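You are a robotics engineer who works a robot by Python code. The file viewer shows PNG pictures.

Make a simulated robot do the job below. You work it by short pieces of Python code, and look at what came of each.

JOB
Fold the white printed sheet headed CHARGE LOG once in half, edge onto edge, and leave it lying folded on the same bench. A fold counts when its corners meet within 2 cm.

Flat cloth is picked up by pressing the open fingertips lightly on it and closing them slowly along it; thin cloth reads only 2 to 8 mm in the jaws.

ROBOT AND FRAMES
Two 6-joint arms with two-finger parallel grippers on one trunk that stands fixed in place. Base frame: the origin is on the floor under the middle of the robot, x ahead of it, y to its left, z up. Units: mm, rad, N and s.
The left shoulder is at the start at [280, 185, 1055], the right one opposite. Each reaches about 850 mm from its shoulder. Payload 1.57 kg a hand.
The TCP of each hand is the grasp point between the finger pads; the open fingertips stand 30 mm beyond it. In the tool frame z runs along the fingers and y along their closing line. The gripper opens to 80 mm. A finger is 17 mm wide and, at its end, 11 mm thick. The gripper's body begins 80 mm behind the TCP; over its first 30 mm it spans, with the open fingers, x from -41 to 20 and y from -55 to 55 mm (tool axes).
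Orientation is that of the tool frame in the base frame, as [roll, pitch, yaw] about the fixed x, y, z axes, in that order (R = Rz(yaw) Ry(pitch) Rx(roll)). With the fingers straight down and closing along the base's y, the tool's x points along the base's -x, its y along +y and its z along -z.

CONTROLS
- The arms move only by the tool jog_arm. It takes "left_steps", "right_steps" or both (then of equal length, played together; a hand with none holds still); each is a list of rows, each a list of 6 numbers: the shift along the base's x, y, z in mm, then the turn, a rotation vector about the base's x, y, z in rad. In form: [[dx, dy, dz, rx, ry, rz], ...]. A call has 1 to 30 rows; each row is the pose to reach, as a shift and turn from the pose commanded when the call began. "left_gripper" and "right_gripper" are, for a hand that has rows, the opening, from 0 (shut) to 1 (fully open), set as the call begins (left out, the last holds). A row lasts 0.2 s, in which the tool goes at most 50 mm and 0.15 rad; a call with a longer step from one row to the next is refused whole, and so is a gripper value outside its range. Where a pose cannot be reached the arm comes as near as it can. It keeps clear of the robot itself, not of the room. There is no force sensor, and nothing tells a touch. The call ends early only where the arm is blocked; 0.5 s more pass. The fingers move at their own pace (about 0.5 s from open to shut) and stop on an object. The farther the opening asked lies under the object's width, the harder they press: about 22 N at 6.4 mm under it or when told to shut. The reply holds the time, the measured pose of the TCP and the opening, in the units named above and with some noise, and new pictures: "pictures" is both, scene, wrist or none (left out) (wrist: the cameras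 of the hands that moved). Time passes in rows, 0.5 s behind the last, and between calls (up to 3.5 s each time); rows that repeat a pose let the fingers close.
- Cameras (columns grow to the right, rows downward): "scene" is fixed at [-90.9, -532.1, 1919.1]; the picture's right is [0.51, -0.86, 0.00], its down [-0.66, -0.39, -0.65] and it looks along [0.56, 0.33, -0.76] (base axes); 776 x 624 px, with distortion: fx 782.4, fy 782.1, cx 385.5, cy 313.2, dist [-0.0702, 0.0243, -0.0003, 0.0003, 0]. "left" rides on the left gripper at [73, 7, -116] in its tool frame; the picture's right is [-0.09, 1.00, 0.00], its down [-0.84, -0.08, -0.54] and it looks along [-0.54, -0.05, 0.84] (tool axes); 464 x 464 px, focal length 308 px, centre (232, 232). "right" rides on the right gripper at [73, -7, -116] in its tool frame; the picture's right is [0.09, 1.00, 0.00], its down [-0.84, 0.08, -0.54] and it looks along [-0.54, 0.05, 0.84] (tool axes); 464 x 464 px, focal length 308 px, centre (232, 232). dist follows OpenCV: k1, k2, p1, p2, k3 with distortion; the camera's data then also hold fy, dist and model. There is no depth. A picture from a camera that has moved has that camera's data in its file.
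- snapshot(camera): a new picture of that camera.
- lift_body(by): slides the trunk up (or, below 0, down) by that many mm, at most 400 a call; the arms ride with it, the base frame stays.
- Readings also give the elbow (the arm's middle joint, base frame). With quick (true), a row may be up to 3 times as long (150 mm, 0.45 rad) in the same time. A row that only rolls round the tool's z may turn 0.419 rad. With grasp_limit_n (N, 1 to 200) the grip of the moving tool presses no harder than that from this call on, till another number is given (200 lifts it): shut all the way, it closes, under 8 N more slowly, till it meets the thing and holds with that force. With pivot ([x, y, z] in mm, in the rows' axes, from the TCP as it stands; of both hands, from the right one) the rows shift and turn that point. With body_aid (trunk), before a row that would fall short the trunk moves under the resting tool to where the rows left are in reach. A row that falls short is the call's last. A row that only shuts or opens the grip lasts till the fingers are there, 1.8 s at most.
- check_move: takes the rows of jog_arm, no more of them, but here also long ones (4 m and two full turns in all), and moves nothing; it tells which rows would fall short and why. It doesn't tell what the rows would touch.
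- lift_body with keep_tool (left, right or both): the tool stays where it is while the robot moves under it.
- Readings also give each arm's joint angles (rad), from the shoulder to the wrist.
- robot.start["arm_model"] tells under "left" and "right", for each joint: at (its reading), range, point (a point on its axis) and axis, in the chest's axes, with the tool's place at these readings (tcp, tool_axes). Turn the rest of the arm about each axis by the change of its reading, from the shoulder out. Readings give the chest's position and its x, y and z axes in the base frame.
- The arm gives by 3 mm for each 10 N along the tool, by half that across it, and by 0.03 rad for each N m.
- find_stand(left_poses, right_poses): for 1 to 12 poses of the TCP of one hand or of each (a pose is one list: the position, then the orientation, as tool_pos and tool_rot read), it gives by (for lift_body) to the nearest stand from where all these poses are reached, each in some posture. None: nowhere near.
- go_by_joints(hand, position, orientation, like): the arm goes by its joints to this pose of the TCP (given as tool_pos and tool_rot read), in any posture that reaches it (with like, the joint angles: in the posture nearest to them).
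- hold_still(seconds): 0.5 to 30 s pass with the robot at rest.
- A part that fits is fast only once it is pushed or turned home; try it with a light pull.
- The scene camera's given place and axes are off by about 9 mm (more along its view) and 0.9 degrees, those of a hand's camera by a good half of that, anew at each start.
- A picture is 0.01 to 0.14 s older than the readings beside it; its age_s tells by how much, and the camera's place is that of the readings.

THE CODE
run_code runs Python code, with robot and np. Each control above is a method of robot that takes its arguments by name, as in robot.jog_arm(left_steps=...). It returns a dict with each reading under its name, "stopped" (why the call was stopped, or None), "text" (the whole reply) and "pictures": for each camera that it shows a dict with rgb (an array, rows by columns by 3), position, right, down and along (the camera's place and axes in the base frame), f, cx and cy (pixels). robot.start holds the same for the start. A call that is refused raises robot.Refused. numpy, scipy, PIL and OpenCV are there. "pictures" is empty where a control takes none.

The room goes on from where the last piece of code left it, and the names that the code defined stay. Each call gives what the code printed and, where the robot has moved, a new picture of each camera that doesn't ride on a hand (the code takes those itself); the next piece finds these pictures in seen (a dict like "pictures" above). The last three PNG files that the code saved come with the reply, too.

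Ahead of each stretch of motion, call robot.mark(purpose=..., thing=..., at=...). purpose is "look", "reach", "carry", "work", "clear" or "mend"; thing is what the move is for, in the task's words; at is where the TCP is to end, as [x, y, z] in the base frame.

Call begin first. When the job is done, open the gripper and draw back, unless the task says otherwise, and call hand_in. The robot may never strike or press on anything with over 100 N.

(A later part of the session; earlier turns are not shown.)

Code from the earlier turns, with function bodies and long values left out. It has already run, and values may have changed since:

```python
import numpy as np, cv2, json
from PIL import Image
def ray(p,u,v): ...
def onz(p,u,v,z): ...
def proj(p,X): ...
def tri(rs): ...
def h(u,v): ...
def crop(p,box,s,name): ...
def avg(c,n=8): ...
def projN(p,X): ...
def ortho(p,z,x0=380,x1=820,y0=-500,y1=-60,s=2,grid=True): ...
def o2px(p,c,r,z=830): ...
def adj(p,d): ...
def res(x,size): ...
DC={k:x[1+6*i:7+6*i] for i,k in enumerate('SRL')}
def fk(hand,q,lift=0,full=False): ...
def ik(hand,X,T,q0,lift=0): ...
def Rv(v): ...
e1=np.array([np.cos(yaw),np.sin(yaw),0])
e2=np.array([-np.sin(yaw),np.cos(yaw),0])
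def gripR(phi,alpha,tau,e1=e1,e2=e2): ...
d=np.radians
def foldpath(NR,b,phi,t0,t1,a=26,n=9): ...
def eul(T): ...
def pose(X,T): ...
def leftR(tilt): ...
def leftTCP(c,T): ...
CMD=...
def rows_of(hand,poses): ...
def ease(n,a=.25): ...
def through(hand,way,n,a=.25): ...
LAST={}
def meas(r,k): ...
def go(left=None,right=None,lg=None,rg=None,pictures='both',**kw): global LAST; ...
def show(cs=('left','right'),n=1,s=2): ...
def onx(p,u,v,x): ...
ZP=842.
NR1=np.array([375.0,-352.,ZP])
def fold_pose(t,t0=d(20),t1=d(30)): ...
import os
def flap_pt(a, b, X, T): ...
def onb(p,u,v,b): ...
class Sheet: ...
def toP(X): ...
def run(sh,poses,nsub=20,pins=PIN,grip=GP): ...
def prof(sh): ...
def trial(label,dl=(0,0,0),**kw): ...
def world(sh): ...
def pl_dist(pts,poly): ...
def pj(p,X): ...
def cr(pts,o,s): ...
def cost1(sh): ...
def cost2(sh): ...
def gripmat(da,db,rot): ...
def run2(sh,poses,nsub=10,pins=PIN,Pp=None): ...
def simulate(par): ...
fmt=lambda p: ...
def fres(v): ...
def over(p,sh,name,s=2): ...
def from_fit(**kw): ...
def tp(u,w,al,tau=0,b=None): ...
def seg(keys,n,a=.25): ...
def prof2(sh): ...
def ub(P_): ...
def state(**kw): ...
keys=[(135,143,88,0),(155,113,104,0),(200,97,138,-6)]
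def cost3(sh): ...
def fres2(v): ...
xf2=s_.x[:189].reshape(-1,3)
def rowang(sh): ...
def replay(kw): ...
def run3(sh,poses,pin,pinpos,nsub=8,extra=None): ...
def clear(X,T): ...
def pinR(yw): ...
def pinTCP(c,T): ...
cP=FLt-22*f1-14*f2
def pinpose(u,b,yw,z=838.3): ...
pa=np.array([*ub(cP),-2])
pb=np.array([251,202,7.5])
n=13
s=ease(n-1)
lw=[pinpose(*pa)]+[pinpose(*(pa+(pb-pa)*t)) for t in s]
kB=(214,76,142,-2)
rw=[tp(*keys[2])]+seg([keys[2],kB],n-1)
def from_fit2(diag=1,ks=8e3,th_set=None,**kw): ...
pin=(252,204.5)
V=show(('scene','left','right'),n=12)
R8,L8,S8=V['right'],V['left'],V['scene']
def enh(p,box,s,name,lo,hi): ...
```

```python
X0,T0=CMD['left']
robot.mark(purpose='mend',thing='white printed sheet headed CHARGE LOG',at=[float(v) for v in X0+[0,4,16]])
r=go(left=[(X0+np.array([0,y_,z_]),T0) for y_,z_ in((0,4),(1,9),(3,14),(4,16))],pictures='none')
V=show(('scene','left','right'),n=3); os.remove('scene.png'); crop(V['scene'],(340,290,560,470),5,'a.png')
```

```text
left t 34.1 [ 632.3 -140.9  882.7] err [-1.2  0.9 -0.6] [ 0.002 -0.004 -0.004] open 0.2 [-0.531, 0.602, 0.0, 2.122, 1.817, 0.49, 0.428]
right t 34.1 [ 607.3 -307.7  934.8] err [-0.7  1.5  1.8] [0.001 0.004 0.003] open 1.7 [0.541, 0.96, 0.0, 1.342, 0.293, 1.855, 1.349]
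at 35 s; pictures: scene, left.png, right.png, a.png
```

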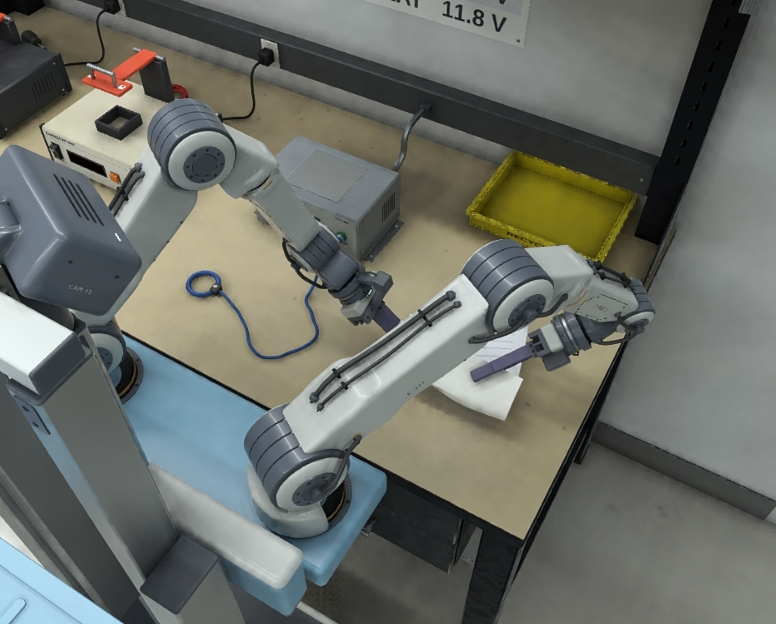

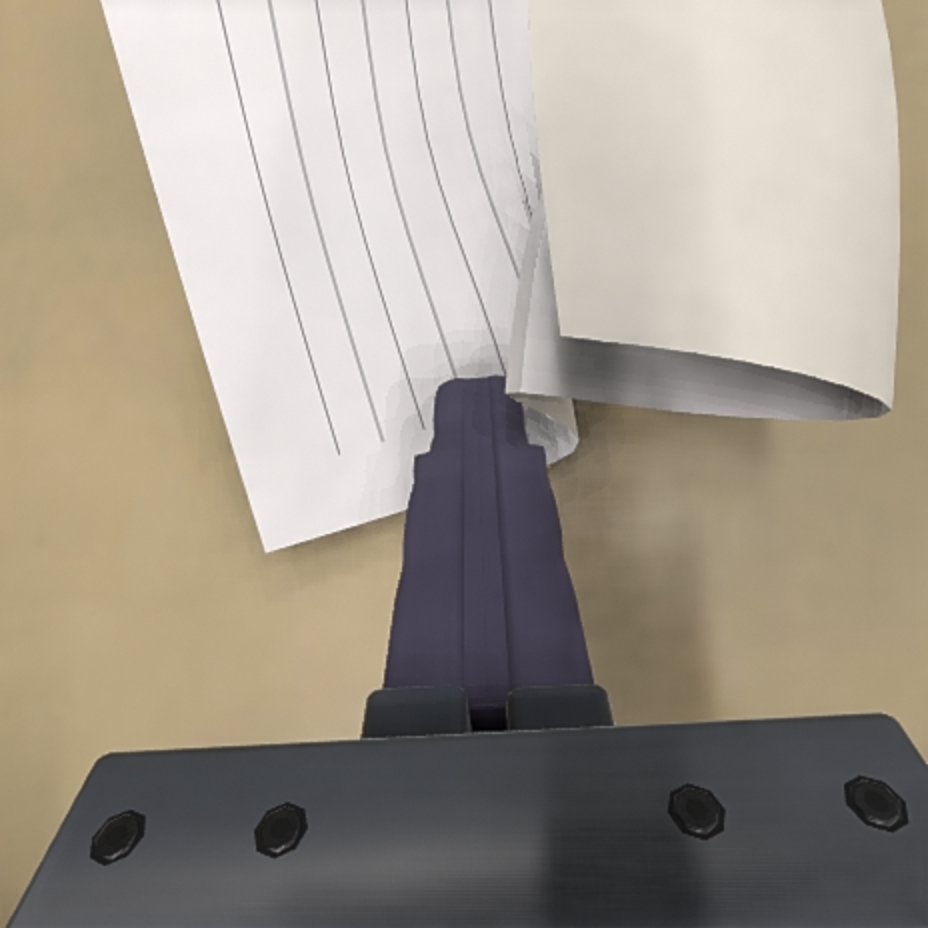

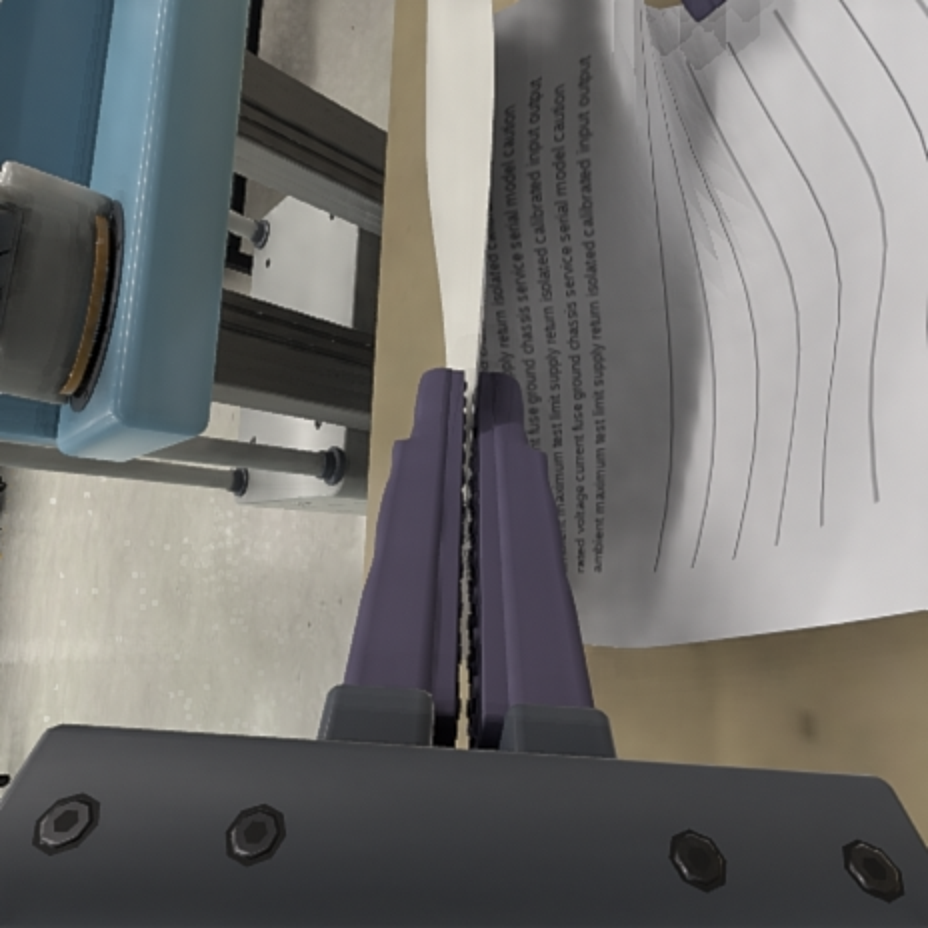

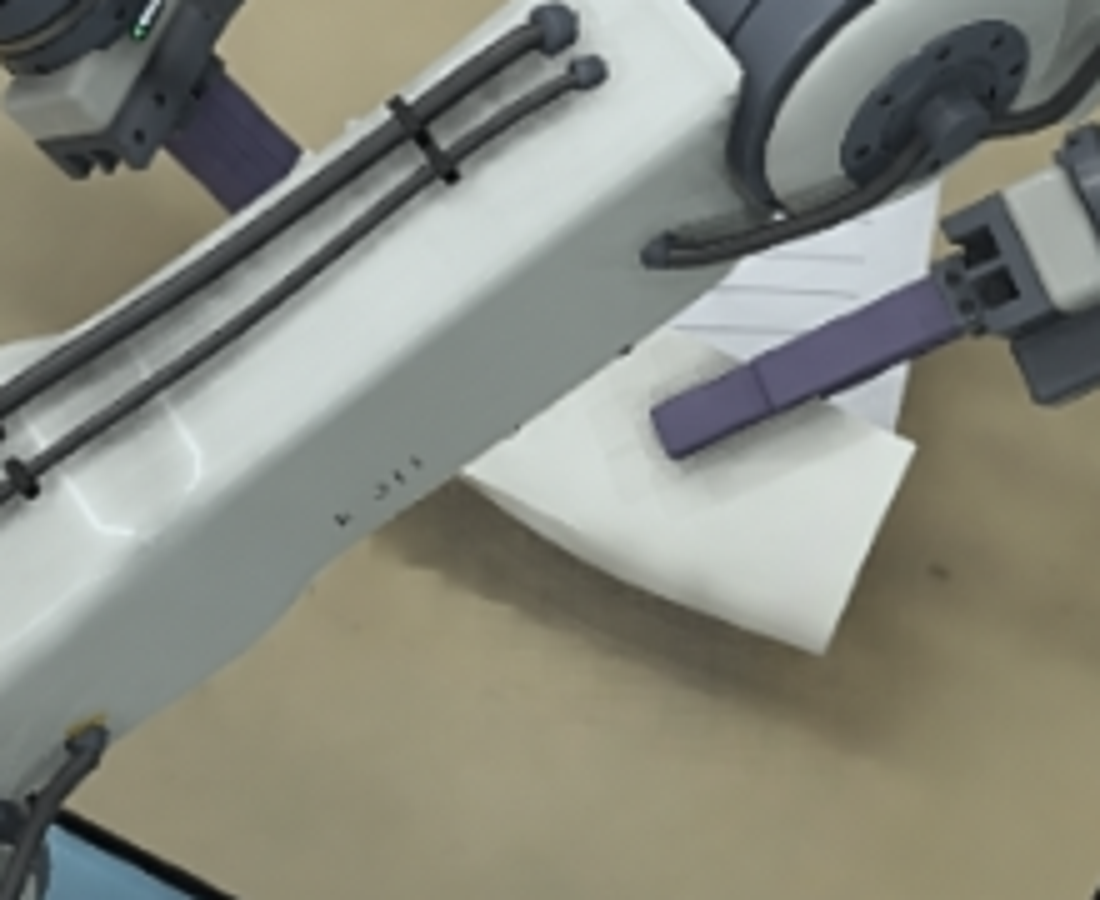

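```python
kC=(150,185,88,0)
rw=[tp(*kB)]*2+seg([kB,(195,135,118,0),kC],12)
X0,T0=CMD['left']
lw=through('left',[(X0+[4,28,28],T0),(np.array([620,-70,945.]),pinR(4))],9); lw+=[lw[-1]]*(len(rw)-len(lw))
print(robot.check_move(left_steps=rows_of('left',lw),right_steps=rows_of('right',rw))['text'])
robot.mark(purpose='mend',thing='white printed sheet headed CHARGE LOG',at=[float(v) for v in rw[-1][0]])
r=go(left=lw,right=rw,pictures='none')
V=show(('scene','left','right'),n=3); os.remove('scene.png'); crop(V['scene'],(340,290,560,470),5,'a.png')
```

```text
every row is in reach
left t 38.2 [619.8 -69.7 944. ] err [-0.2  0.3 -1. ] [-0.005  0.     0.   ] open 0.2 [-0.342, 0.37, 0.0, 2.246, 1.415, 0.604, 0.646]
right t 38.2 [ 525.9 -307.4 1052.2] err [ 0.1 -1.   2.2] [-0.002  0.002 -0.004] open 1.7 [0.848, 0.199, 0.0, 2.012, 0.482, 1.471, 0.565]
at 38 s; pictures: scene, left.png, right.png, a.png
```

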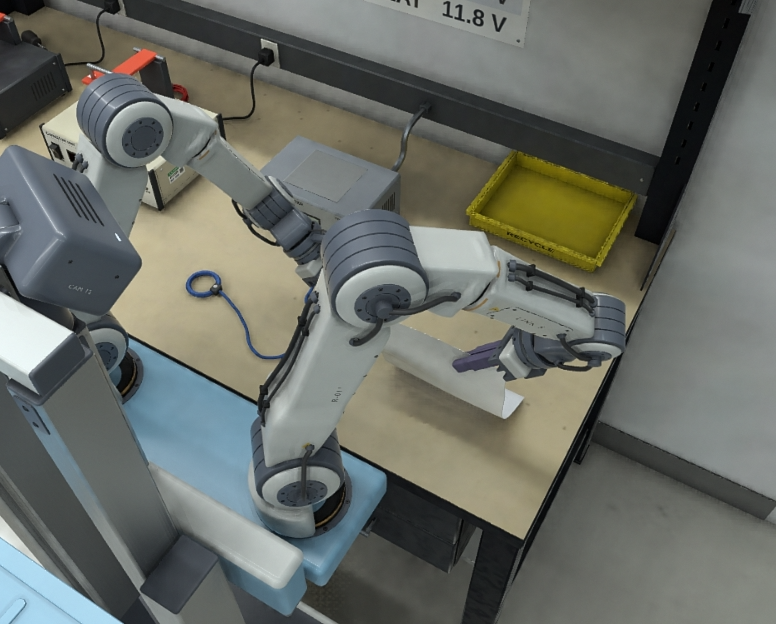

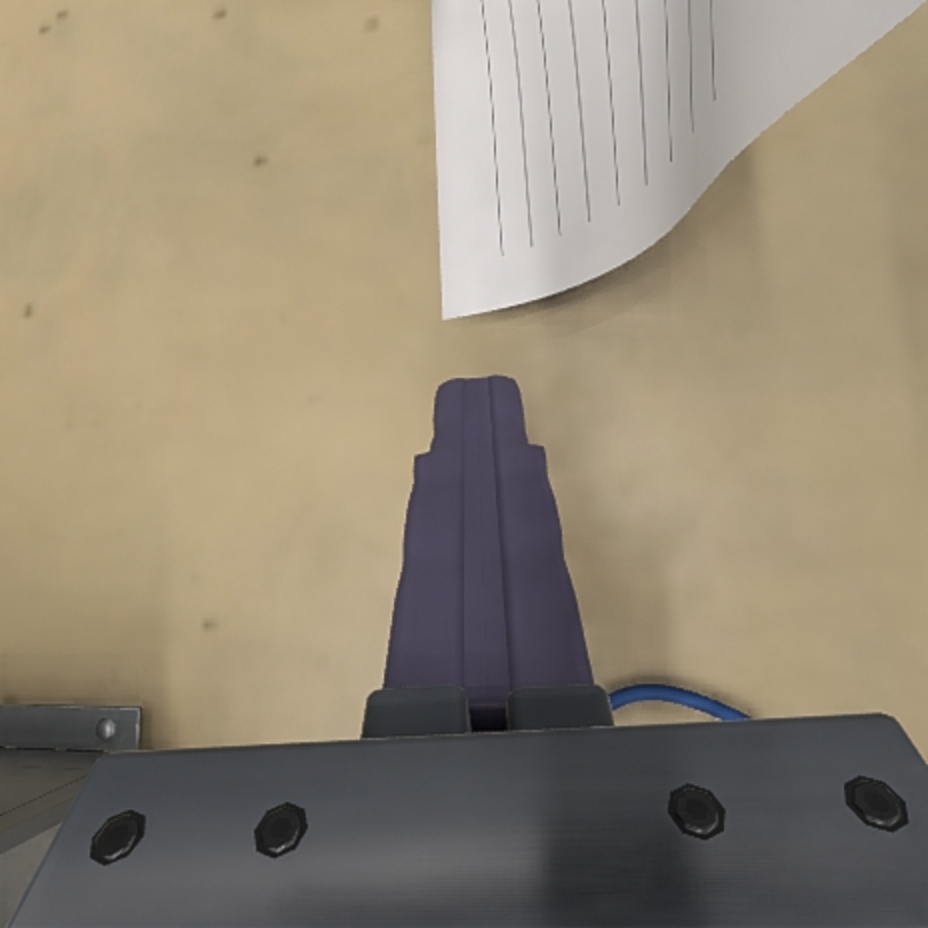

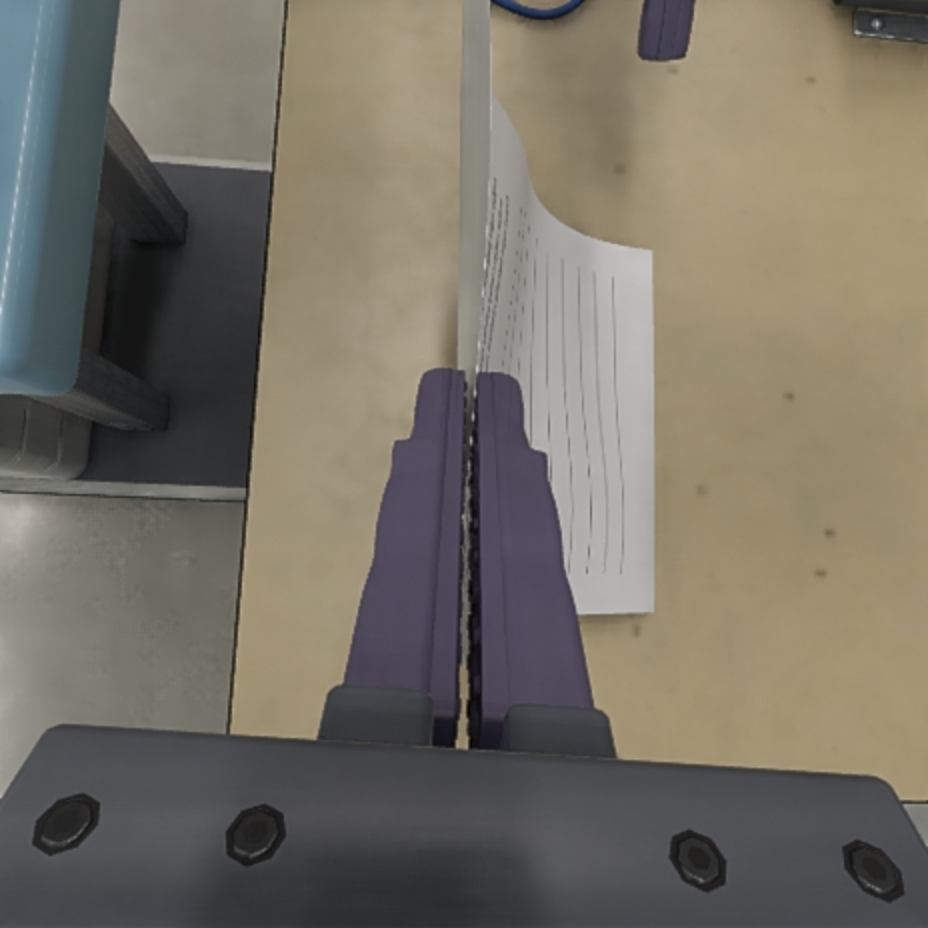

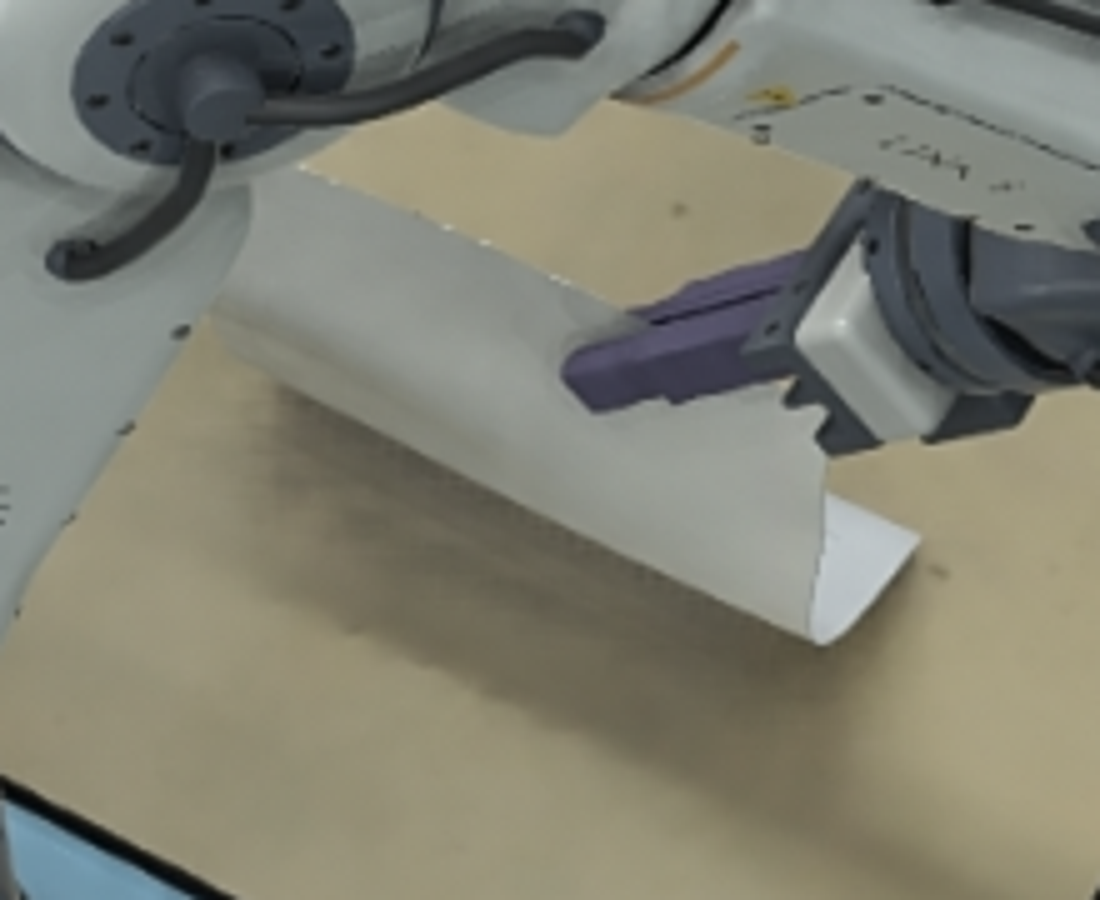

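```python
R9,L9,S9=V['right'],V['left'],V['scene']
FL9=tri([ray(L9,*h(443,319)),ray(R9,*h(652,251))]); FR9=tri([ray(S9,*cr([(920,540)],(340,290),5)[0]),ray(R9,*h(654,612))])
print('FL',ub(FL9[0]),FL9[0][2]-ZP,FL9[1],'FR',ub(FR9[0]),FR9[0][2]-ZP,FR9[1])
print('FL on plane',ub(onz(L9,*h(443,319),ZP)),ub(onz(R9,*h(652,251),ZP)))
for b in(210,213):
    print(b,'L',[tuple(onb(L9,*h(*q),b)) for q in((443,319),(500,310),(560,292),(620,265),(670,232),(700,193),(730,160),(780,117),(850,60),(925,2))])
    print(b,'R',[tuple(onb(R9,*h(*q),b)) for q in((652,251),(610,243),(575,231),(548,212),(534,192),(527,165),(518,138),(505,112),(493,96))])
Le=[(715,100),(693,131),(671,161),(647,185),(619,205),(590,222),(560,235),(532,246),(502,255)]
for b in(188,191): print([tuple(onb(L9,*h(*q),b)) for q in Le])
V=show(('left','right'),n=10); os.remove('left.png'); os.remove('right.png')
enh(V['left'],(200,0,464,180),5,'a.png',120,240); enh(V['right'],(220,0,340,320),5,'b.png',100,230)
```

```text
FL [268.7 215.9] -4.675688630555555 [np.float64(3.2421960165372563), np.float64(3.2421960165372075)] FR [275.1  -0.4] 4.0740235327601795 [np.float64(2.0171002111263427), np.float64(2.0171002111263654)]
FL on plane [264.3 218.5] [270.3 213.4]
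210 L [(np.float64(270.0), np.float64(-23.0)), (np.float64(243.0), np.float64(-17.0)), (np.float64(217.0), np.float64(-2.0)), (np.float64(194.0), np.float64(18.0)), (np.float64(180.0), np.float64(40.0)), (np.float64(174.0), np.float64(62.0)), (np.float64(169.0), np.float64(76.0)), (np.float64(161.0), np.float64(92.0)), (np.float64(152.0), np.float64(107.0)), (np.float64(145.0), np.float64(120.0))]
210 R [(np.float64(268.0), np.float64(6.0)), (np.float64(241.0), np.float64(10.0)), (np.float64(217.0), np.float64(19.0)), (np.float64(198.0), np.float64(36.0)), (np.float64(187.0), np.float64(53.0)), (np.float64(179.0), np.float64(75.0)), (np.float64(171.0), np.float64(93.0)), (np.float64(163.0), np.float64(109.0)), (np.float64(157.0), np.float64(117.0))]
213 L [(np.float64(268.0), np.float64(-15.0)), (np.float64(242.0), np.float64(-9.0)), (np.float64(216.0), np.float64(5.0)), (np.float64(195.0), np.float64(25.0)), (np.float64(181.0), np.float64(46.0)), (np.float64(175.0), np.float64(67.0)), (np.float64(170.0), np.float64(81.0)), (np.float64(163.0), np.float64(96.0)), (np.float64(154.0), np.float64(111.0)), (np.float64(146.0), np.float64(124.0))]
213 R [(np.float64(270.0), np.float64(1.0)), (np.float64(242.0), np.float64(5.0)), (np.float64(219.0), np.float64(14.0)), (np.float64(199.0), np.float64(31.0)), (np.float64(187.0), np.float64(48.0)), (np.float64(179.0), np.float64(70.0)), (np.float64(172.0), np.float64(89.0)), (np.float64(163.0), np.float64(105.0)), (np.float64(157.0), np.float64(113.0))]
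[(np.float64(171.0), np.float64(70.0)), (np.float64(174.0), np.float64(57.0)), (np.float64(179.0), np.float64(43.0)), (np.float64(185.0), np.float64(31.0)), (np.float64(194.0), np.float64(20.0)), (np.float64(204.0), np.float64(10.0)), (np.float64(216.0), np.float64(2.0)), (np.float64(228.0), np.float64(-5.0)), (np.float64(241.0), np.float64(-11.0))]
[(np.float64(172.0), np.float64(74.0)), (np.float64(175.0), np.float64(62.0)), (np.float64(180.0), np.float64(48.0)), (np.float64(186.0), np.float64(36.0)), (np.float64(194.0), np.float64(25.0)), (np.float64(204.0), np.float64(15.0)), (np.float64(216.0), np.float64(7.0)), (np.float64(227.0), np.float64(1.0)), (np.float64(240.0), np.float64(-5.0))]
at 38 s; pictures: a.png, b.png
```

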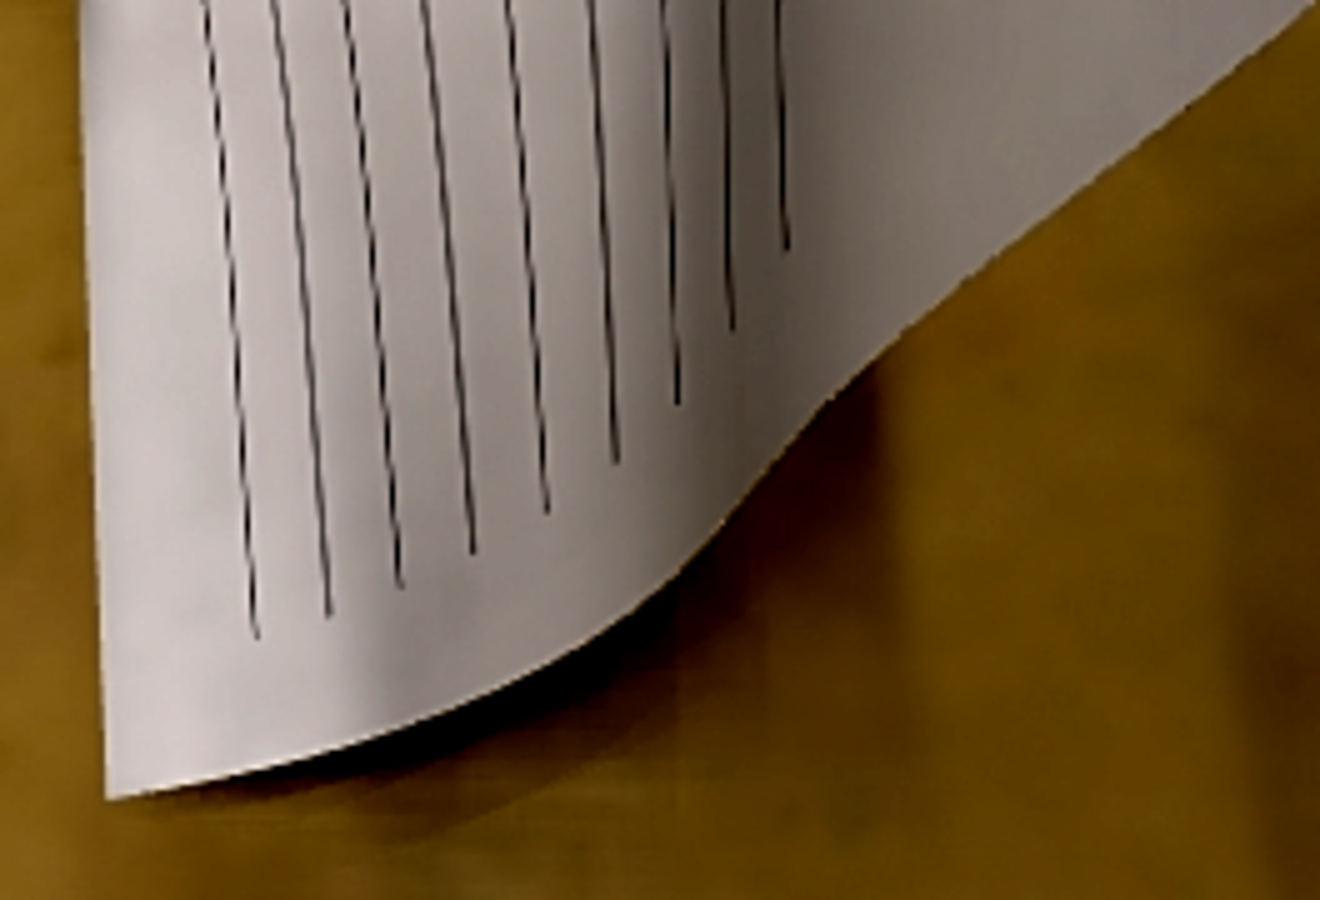

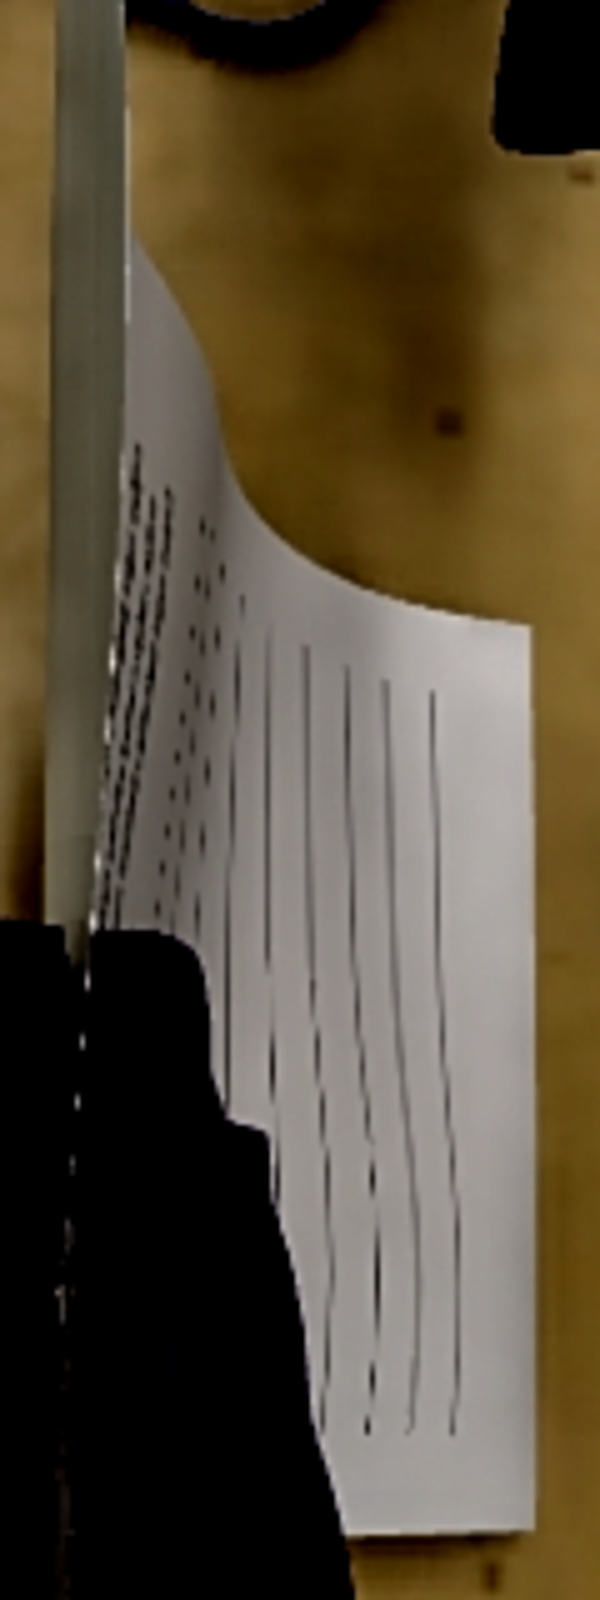

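```python
def hang(sets,**kw):
    sh=Sheet(diag=1,ks=8e3,model='lin',**kw); sh.gm=gripmat(0,0,0)
    pr=[(149,215),(150,180),(150,146),(160,113),(178,83),(188,49),(210,22),(241,6),(275,0)]
    sh.x=np.array([[u,j*36,w] for u,w in pr for j in range(7)])/1e3; sh.th=sh.ang(sh.x)[0]
    for k,(a,b,_,_) in enumerate(sh.H):
        if a//7==b//7 and a//7 in sets: sh.th0[k]=d(sets[a//7])
    sh.P=np.array([sh.bary(max(a,0),b) for a,b in sh.gm])@sh.x
    run2(sh,[tp(*kC)]*6,pins=[]); return sh
kF=[kC,(135,245,98,0),(150,258,116,0),(200,215,130,0),(250,130,135,0),(278,45,135,0)]
wF=seg(kF,24,a=.15)
q=LAST['right_joint angles']
for X,T in wF[::4]+[wF[-1]]:
    q,e,m=ik('right',X,T,q); print(X.round(0),round(e,1),round(m,2),end=' | ')
print()
for sets,kw in(({2:20,4:-25,5:15,6:10},dict(Lg=60,mu=.3)),({2:20,4:-25,5:15,6:10},dict(Lg=85,mu=.3)),({2:20,4:-10,5:35,6:20},dict(Lg=70,mu=.5))):
    sh=hang(sets,**kw); print(sets,kw,'start',' '.join('(%d,%d)'%(p[0],p[2]) for p in sh.edge(-1)))
    for i in range(0,24,4):
        run2(sh,wF[i:i+4],pins=[]); print('    ',' '.join('(%d,%d)'%(p[0],p[2]) for p in sh.edge(3)))
    print(prof2(sh))
```

```text
[ 524. -306. 1055.] 0.0 0.51 | [ 515. -306. 1110.] 0.0 0.28 | [ 544. -307. 1118.] 0.0 0.05 | [ 603. -309. 1060.] 1.0 0.0 | [ 639. -310.  996.] 0.0 0.01 | [ 664. -311.  929.] 0.0 0.06 | [ 671. -311.  903.] 0.0 0.08 | 
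{2: 20, 4: -25, 5: 15, 6: 10} {'Lg': 60, 'mu': 0.3} start (149,215) (150,180) (150,145) (160,112) (175,80) (184,46) (208,21) (241,8) (275,0)
     (140,265) (138,230) (138,195) (146,161) (157,128) (158,93) (169,60) (187,30) (207,1)
     (163,284) (154,250) (146,216) (147,182) (150,147) (142,113) (141,78) (145,44) (148,9)
     (224,234) (203,206) (181,179) (166,147) (152,116) (125,93) (111,61) (115,27) (136,0)
     (266,170) (239,147) (214,123) (189,98) (165,73) (131,69) (103,48) (107,14) (137,0)
     (292,104) (260,91) (228,76) (197,61) (166,45) (132,55) (100,41) (106,8) (138,0)
     (307,58) (273,52) (239,44) (205,35) (171,25) (143,46) (108,44) (106,9) (138,0)

   R (300,65) (275,41) (241,32) (207,26) (172,26) (142,45) (109,55) (83,32) (98,2) b=-12
   L (312,37|212) (278,31|212) (243,29|214) (208,26|214) (173,28|215) (141,42|215) (114,19|212) (142,0|202) (175,0|190)
{2: 20, 4: -25, 5: 15, 6: 10} {'Lg': 85, 'mu': 0.3} start (145,215) (145,180) (146,145) (159,113) (177,82) (188,49) (213,25) (245,11) (278,0)
     (139,265) (137,230) (136,195) (147,162) (158,129) (158,94) (169,60) (186,30) (204,0)
     (161,285) (151,251) (141,218) (143,183) (146,148) (135,115) (133,80) (136,45) (139,11)
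     (220,237) (197,211) (173,186) (159,154) (146,121) (125,94) (121,59) (136,27) (158,0)
     (263,173) (235,152) (202,140) (174,119) (147,97) (116,80) (108,46) (128,18) (158,0)
     (292,104) (262,87) (227,87) (193,81) (159,74) (124,73) (106,43) (126,14) (158,0)
     (303,62) (274,43) (240,38) (205,37) (170,44) (142,63) (107,60) (83,35) (79,0)

   R (299,66) (274,42) (242,29) (208,19) (173,18) (145,37) (111,44) (80,28) (59,0) b=-5
   L (305,63|215) (271,56|215) (236,59|213) (201,61|212) (168,70|209) (137,86|204) (107,69|205) (103,34|206) (111,0|204)
{2: 20, 4: -10, 5: 35, 6: 20} {'Lg': 70, 'mu': 0.5} start (153,215) (153,180) (153,145) (162,111) (172,78) (178,44) (204,20) (237,8) (271,0)
     (141,265) (139,230) (138,195) (144,161) (150,126) (147,91) (160,59) (180,30) (199,1)
     (165,283) (155,250) (145,216) (143,181) (140,147) (130,114) (133,79) (145,46) (154,13)
     (224,234) (203,206) (181,179) (167,147) (151,116) (128,89) (128,54) (145,24) (170,0)
     (263,172) (238,149) (212,125) (188,99) (159,81) (126,69) (116,36) (138,10) (171,0)
     (292,104) (260,90) (229,76) (198,59) (164,54) (129,55) (112,25) (138,1) (172,0)
     (307,58) (273,51) (239,43) (206,32) (172,38) (139,51) (115,26) (138,1) (172,0)

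   R (300,66) (275,41) (241,33) (206,28) (172,35) (141,50) (107,42) (114,8) (147,0) b=-14
   L (310,51|214) (276,44|214) (241,41|215) (206,39|215) (172,44|215) (137,46|214) (131,12|211) (163,1|204) (197,0|196)
at 38 s; pictures: none, as the robot has not moved
```

```python
kL=[kC,(102,140,70,0),(63,85,50,0),(42,36,30,3),(35,12,16,9)]
rw=seg(kL,16,a=.2)
lw=[CMD['left']]*5+through('left',[(np.array([555,-135,975.]),leftR(d(25)))],11)
print(robot.check_move(left_steps=rows_of('left',lw),right_steps=rows_of('right',rw))['text'])
print([np.round(clear(*p),0) for p in rw[-3:]],rw[-1][0])
robot.mark(purpose='mend',thing='white printed sheet headed CHARGE LOG',at=[float(v) for v in rw[-1][0]])
r=go(left=lw,right=rw,lg=1.0,pictures='none')
V=show(('left','right'),n=3)
```

```text
every row is in reach
[array([3., 8.]), array([-2.,  3.]), array([-4.,  1.])] [ 391.19991802 -301.56825019  864.76775934]
left t 42.0 [ 554.1 -134.1  974.2] err [-0.9  0.9 -0.8] [-0.002 -0.002  0.001] open 79.9 [-0.681, 0.283, 0.0, 2.08, 0.641, 0.599, 1.714]
right t 42.0 [ 391.4 -300.7  866.5] err [0.2 0.9 1.7] [ 0.004 -0.001  0.002] open 1.7 [1.756, 0.869, 0.0, 2.445, 0.719, 1.072, -1.499]
at 42 s; pictures: scene, left.png, right.png
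```

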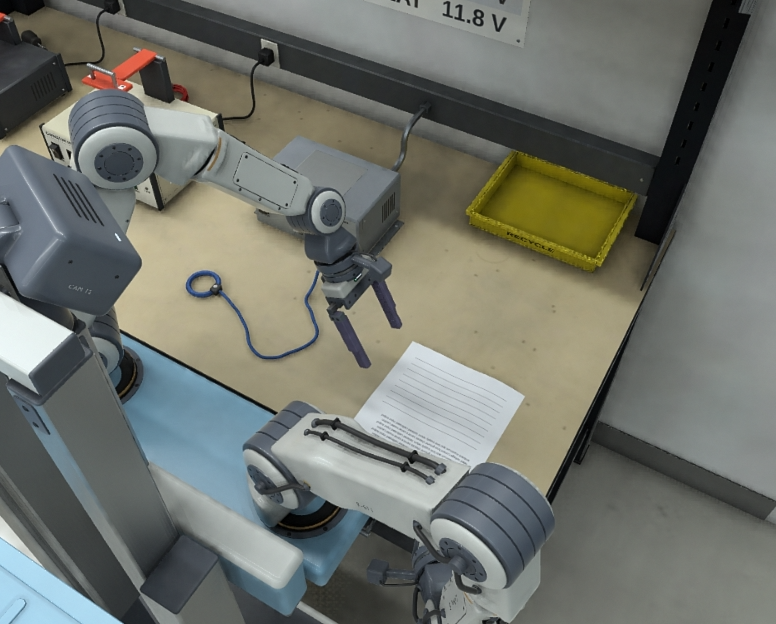

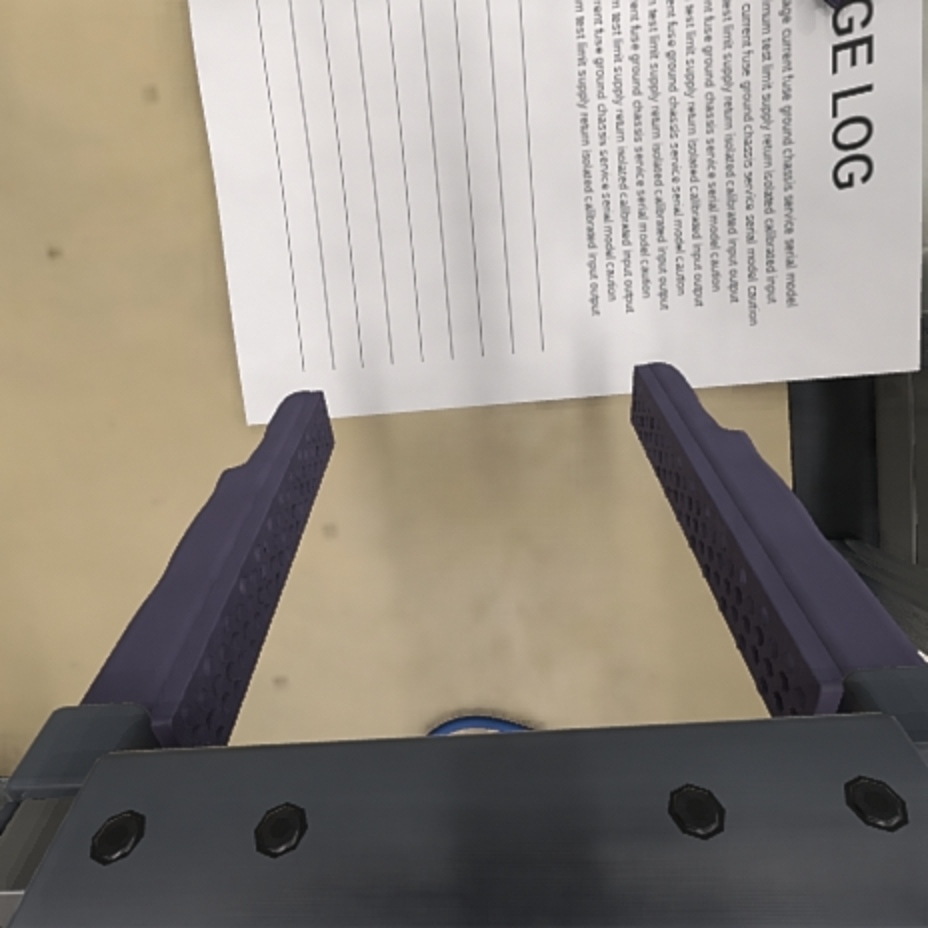

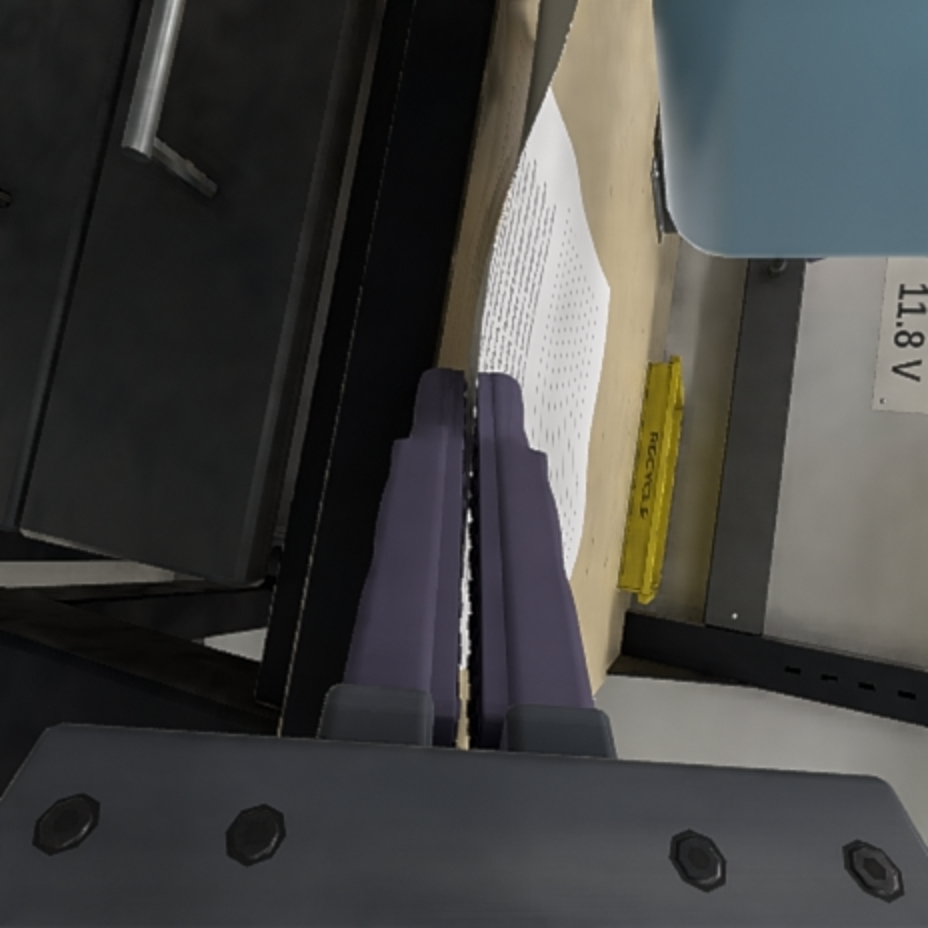

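```python
R10,L10=V['right'],V['left']; S10=adj(seen['scene'],DC['S'])
def Lfix(p):
    q=dict(p); q['position']=p['position']-4.6*p['right']+0.8*p['down']; return q
L10f=Lfix(L10)
print('FL',ub(onz(L10f,*h(246,425),ZP)),'scene FL',ub(onz(S10,414,341.5,ZP)),'FR',ub(onz(S10,525,397,ZP)))
for b in(213,215): print('left edge by right cam',b,[tuple(int(v) for v in onb(R10,*h(*q),b)) for q in((609,290),(597,255),(585,210),(578,170),(568,130),(550,88),(538,50),(540,0))])
for w_ in(0,15,30,45): print('NL',w_,ub(onz(L10f,*h(920,370),ZP+w_)))
for u_ in(8,12): 
    out=[]
    for q in((485,290),(500,220),(527,135),(555,70),(575,0)):
        o,dd=ray(R10,*h(*q)); s=((NR1+e1*u_-o)@e1)/(dd@e1); P_=o+dd*s-NR1; out.append((int(P_@e2),int(P_[2])))
    print('near edge (b,w) at u',u_,out)
print('line ends',[ub(onz(L10f,*h(*q),ZP)) for q in((543,351),(514,354),(483,356),(453,359),(423,362),(393,364),(363,367),(334,369),(304,371))],'text',ub(onz(L10f,*h(594,316),ZP)))
V=show(('right',),n=8); os.remove('right.png'); crop(V['right'],(210,0,330,310),5,'a.png')
```

```text
FL [279.6 216.6] scene FL [280.2 215. ] FR [2.784e+02 1.000e-01]
left edge by right cam 213 [(277, 3), (230, 1), (182, 1), (149, 3), (121, 3), (96, 1), (77, 0), (57, 5)]
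left edge by right cam 215 [(281, 2), (234, 1), (185, 1), (151, 2), (123, 3), (99, 0), (80, -1), (59, 5)]
NL 0 [-10.8 216.6]
NL 15 [ -0.8 216.1]
NL 30 [  9.2 215.5]
NL 45 [ 19.2 214.9]
near edge (b,w) at u 8 [(87, 24), (104, 24), (124, 27), (141, 31), (158, 33)]
near edge (b,w) at u 12 [(89, 22), (106, 23), (128, 26), (144, 30), (163, 32)]
line ends [array([146. , 195.4]), array([158.5, 195.6]), array([171.9, 195.3]), array([184.9, 195.5]), array([198.1, 195.7]), array([211.2, 195.4]), array([224.5, 195.6]), array([237.3, 195.4]), array([250.7, 195.1])] text [123.5 182.6]
at 42 s; pictures: a.png
```

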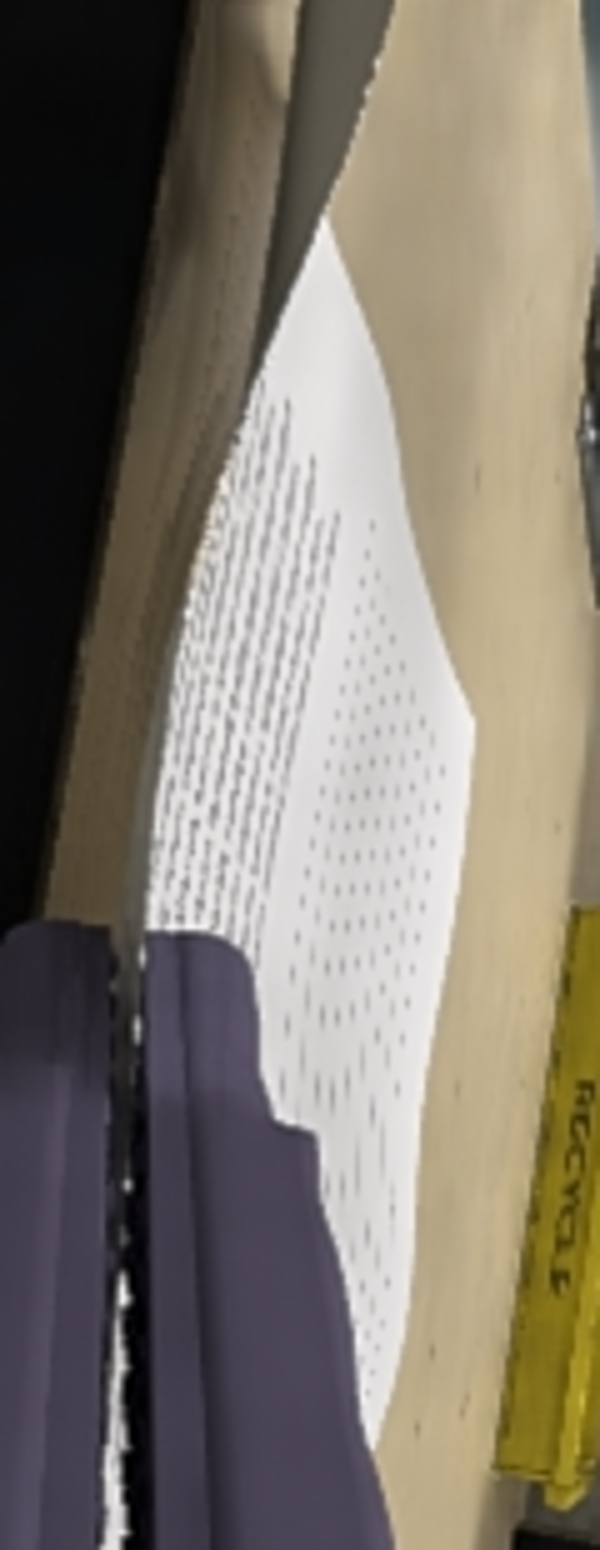

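```python
X0,T0=CMD['right']
tg=(X0+[-8,-5,-14],T0)
robot.mark(purpose='clear',thing='white printed sheet headed CHARGE LOG',at=[float(v) for v in tg[0]])
r=go(right=through('right',[tg],5,a=.4),rg=45/80,pictures='none')
V=show(('left','right'),n=3)
```

```text
left t 43.3 [ 554.  -134.1  974.3] err [-1.   0.9 -0.7] [-0.004 -0.002  0.001] open 79.9 [-0.681, 0.283, 0.0, 2.08, 0.642, 0.599, 1.714]
right t 43.3 [ 383.3 -306.6  852. ] err [ 0.1 -0.   1.2] [ 0.004 -0.001  0.002] open 44.7 [1.778, 0.922, 0.0, 2.402, 0.7, 1.063, -1.503]
at 43 s; pictures: scene, left.png, right.png
```

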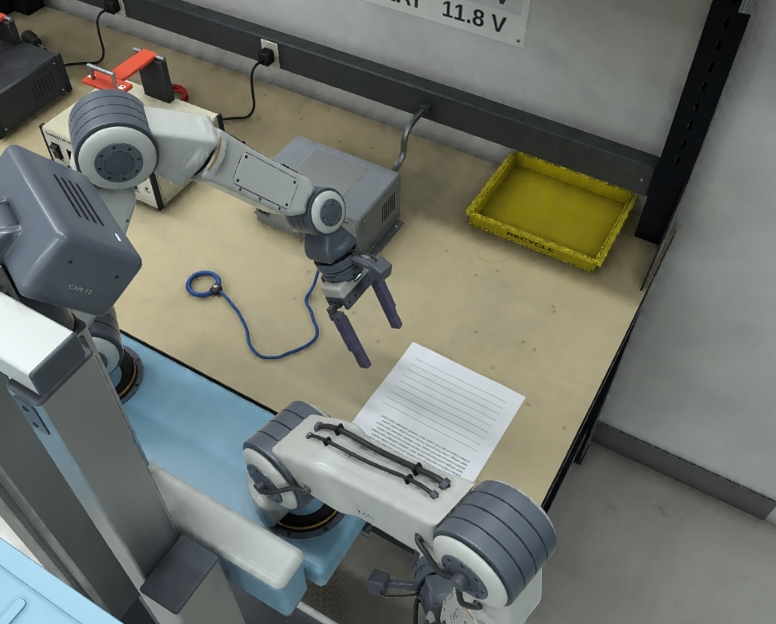

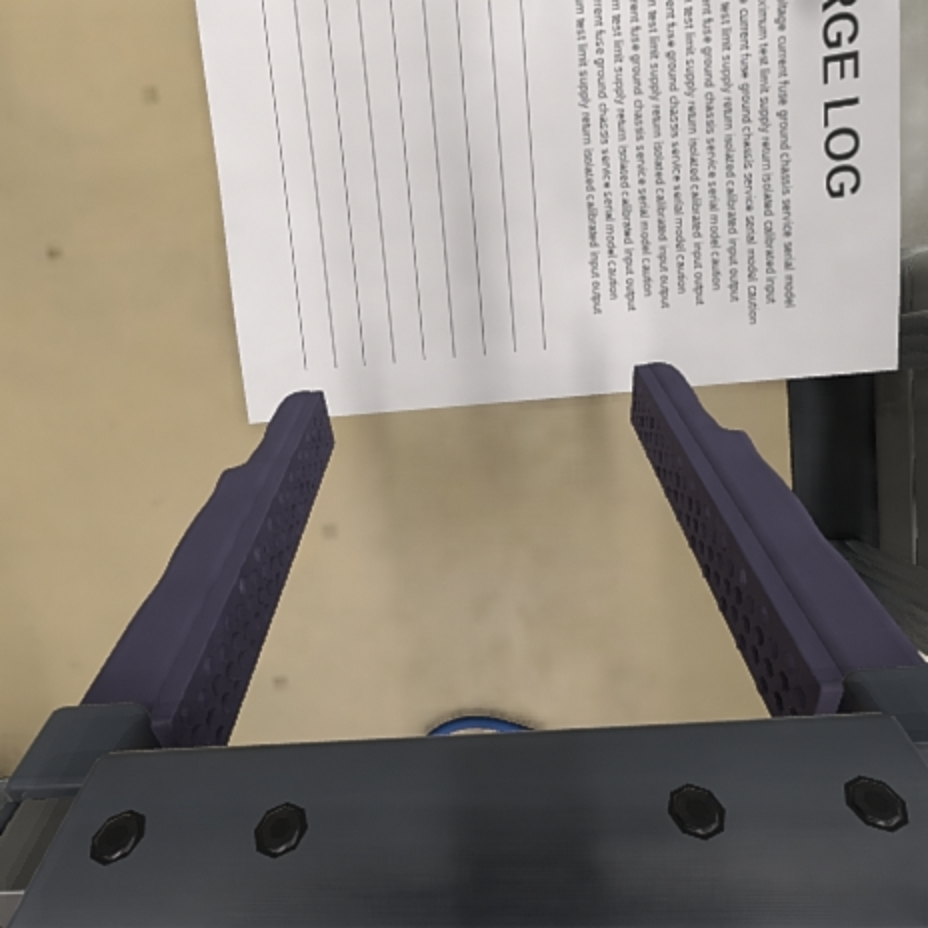

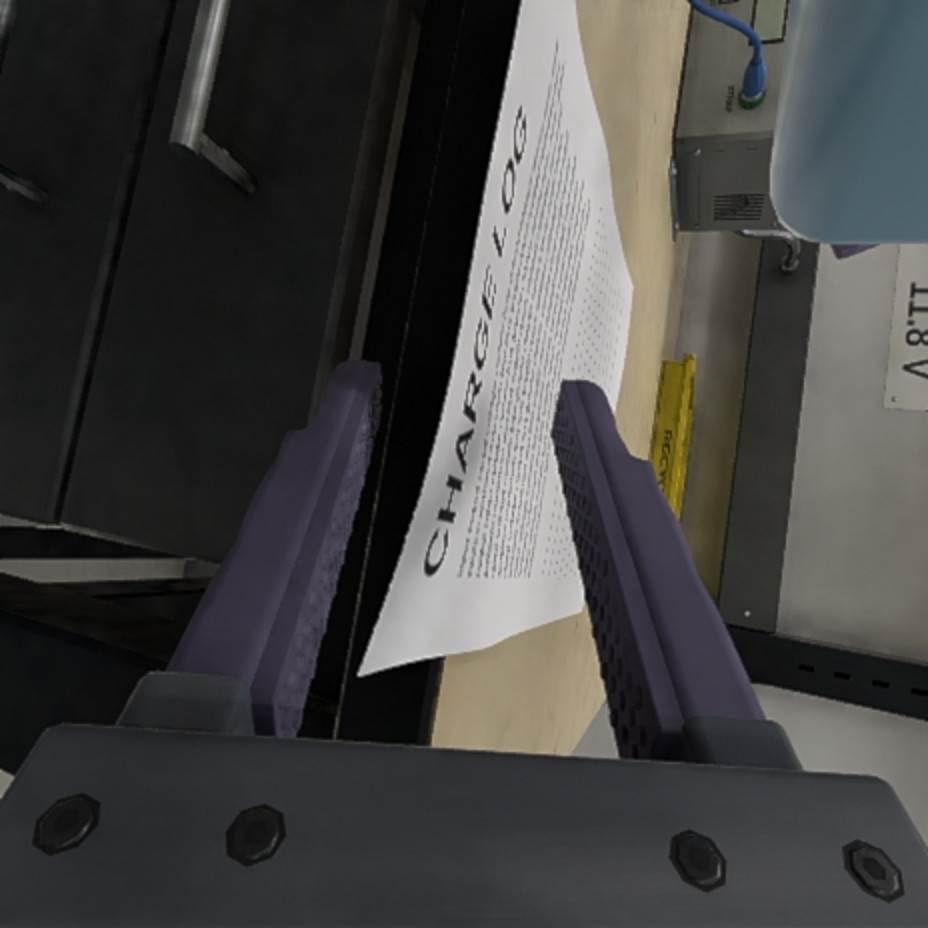

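```python
TV=leftR(0); cM=NR1+138.8*e1+107.5*e2
XM=np.array([cM[0],cM[1],882.])
lw=through('left',[(XM+[6,22,28],leftR(d(6))),(XM,TV)],9,a=.3)
print(robot.check_move(left_steps=rows_of('left',lw))['text'])
robot.mark(purpose='reach',thing='white printed sheet headed CHARGE LOG',at=[float(XM[0]),float(XM[1]),870.])
r=go(left=lw,pictures='none')
V=show(('left','right'),n=3)
L11=Lfix(V['left']); X,T=meas(r,'left')
for sy in(-1,1): print((proj(L11,X+T@[8.5,sy*40,30])*2+.5).round(0))
print('TCP ub',ub(X))
Image.fromarray(ortho(L11,ZP,x0=400,x1=680,y0=-340,y1=-100,s=4)).save('a.png')
```

```text
every row is in reach
left t 45.6 [ 516.6 -249.5  879.9] err [-0.8 -0.2 -2.1] [-0.004 -0.002 -0.001] open 79.9 [-1.072, 0.752, 0.0, 1.538, 0.002, 0.846, 2.606]
right t 45.6 [ 383.3 -306.6  851.9] err [ 0.1 -0.   1.1] [ 0.004 -0.001  0.002] open 44.7 [1.778, 0.922, 0.0, 2.402, 0.7, 1.063, -1.503]
[325. 382.]
[633. 355.]
TCP ub [138.  107.3]
at 46 s; pictures: scene, left.png, right.png, a.png
```

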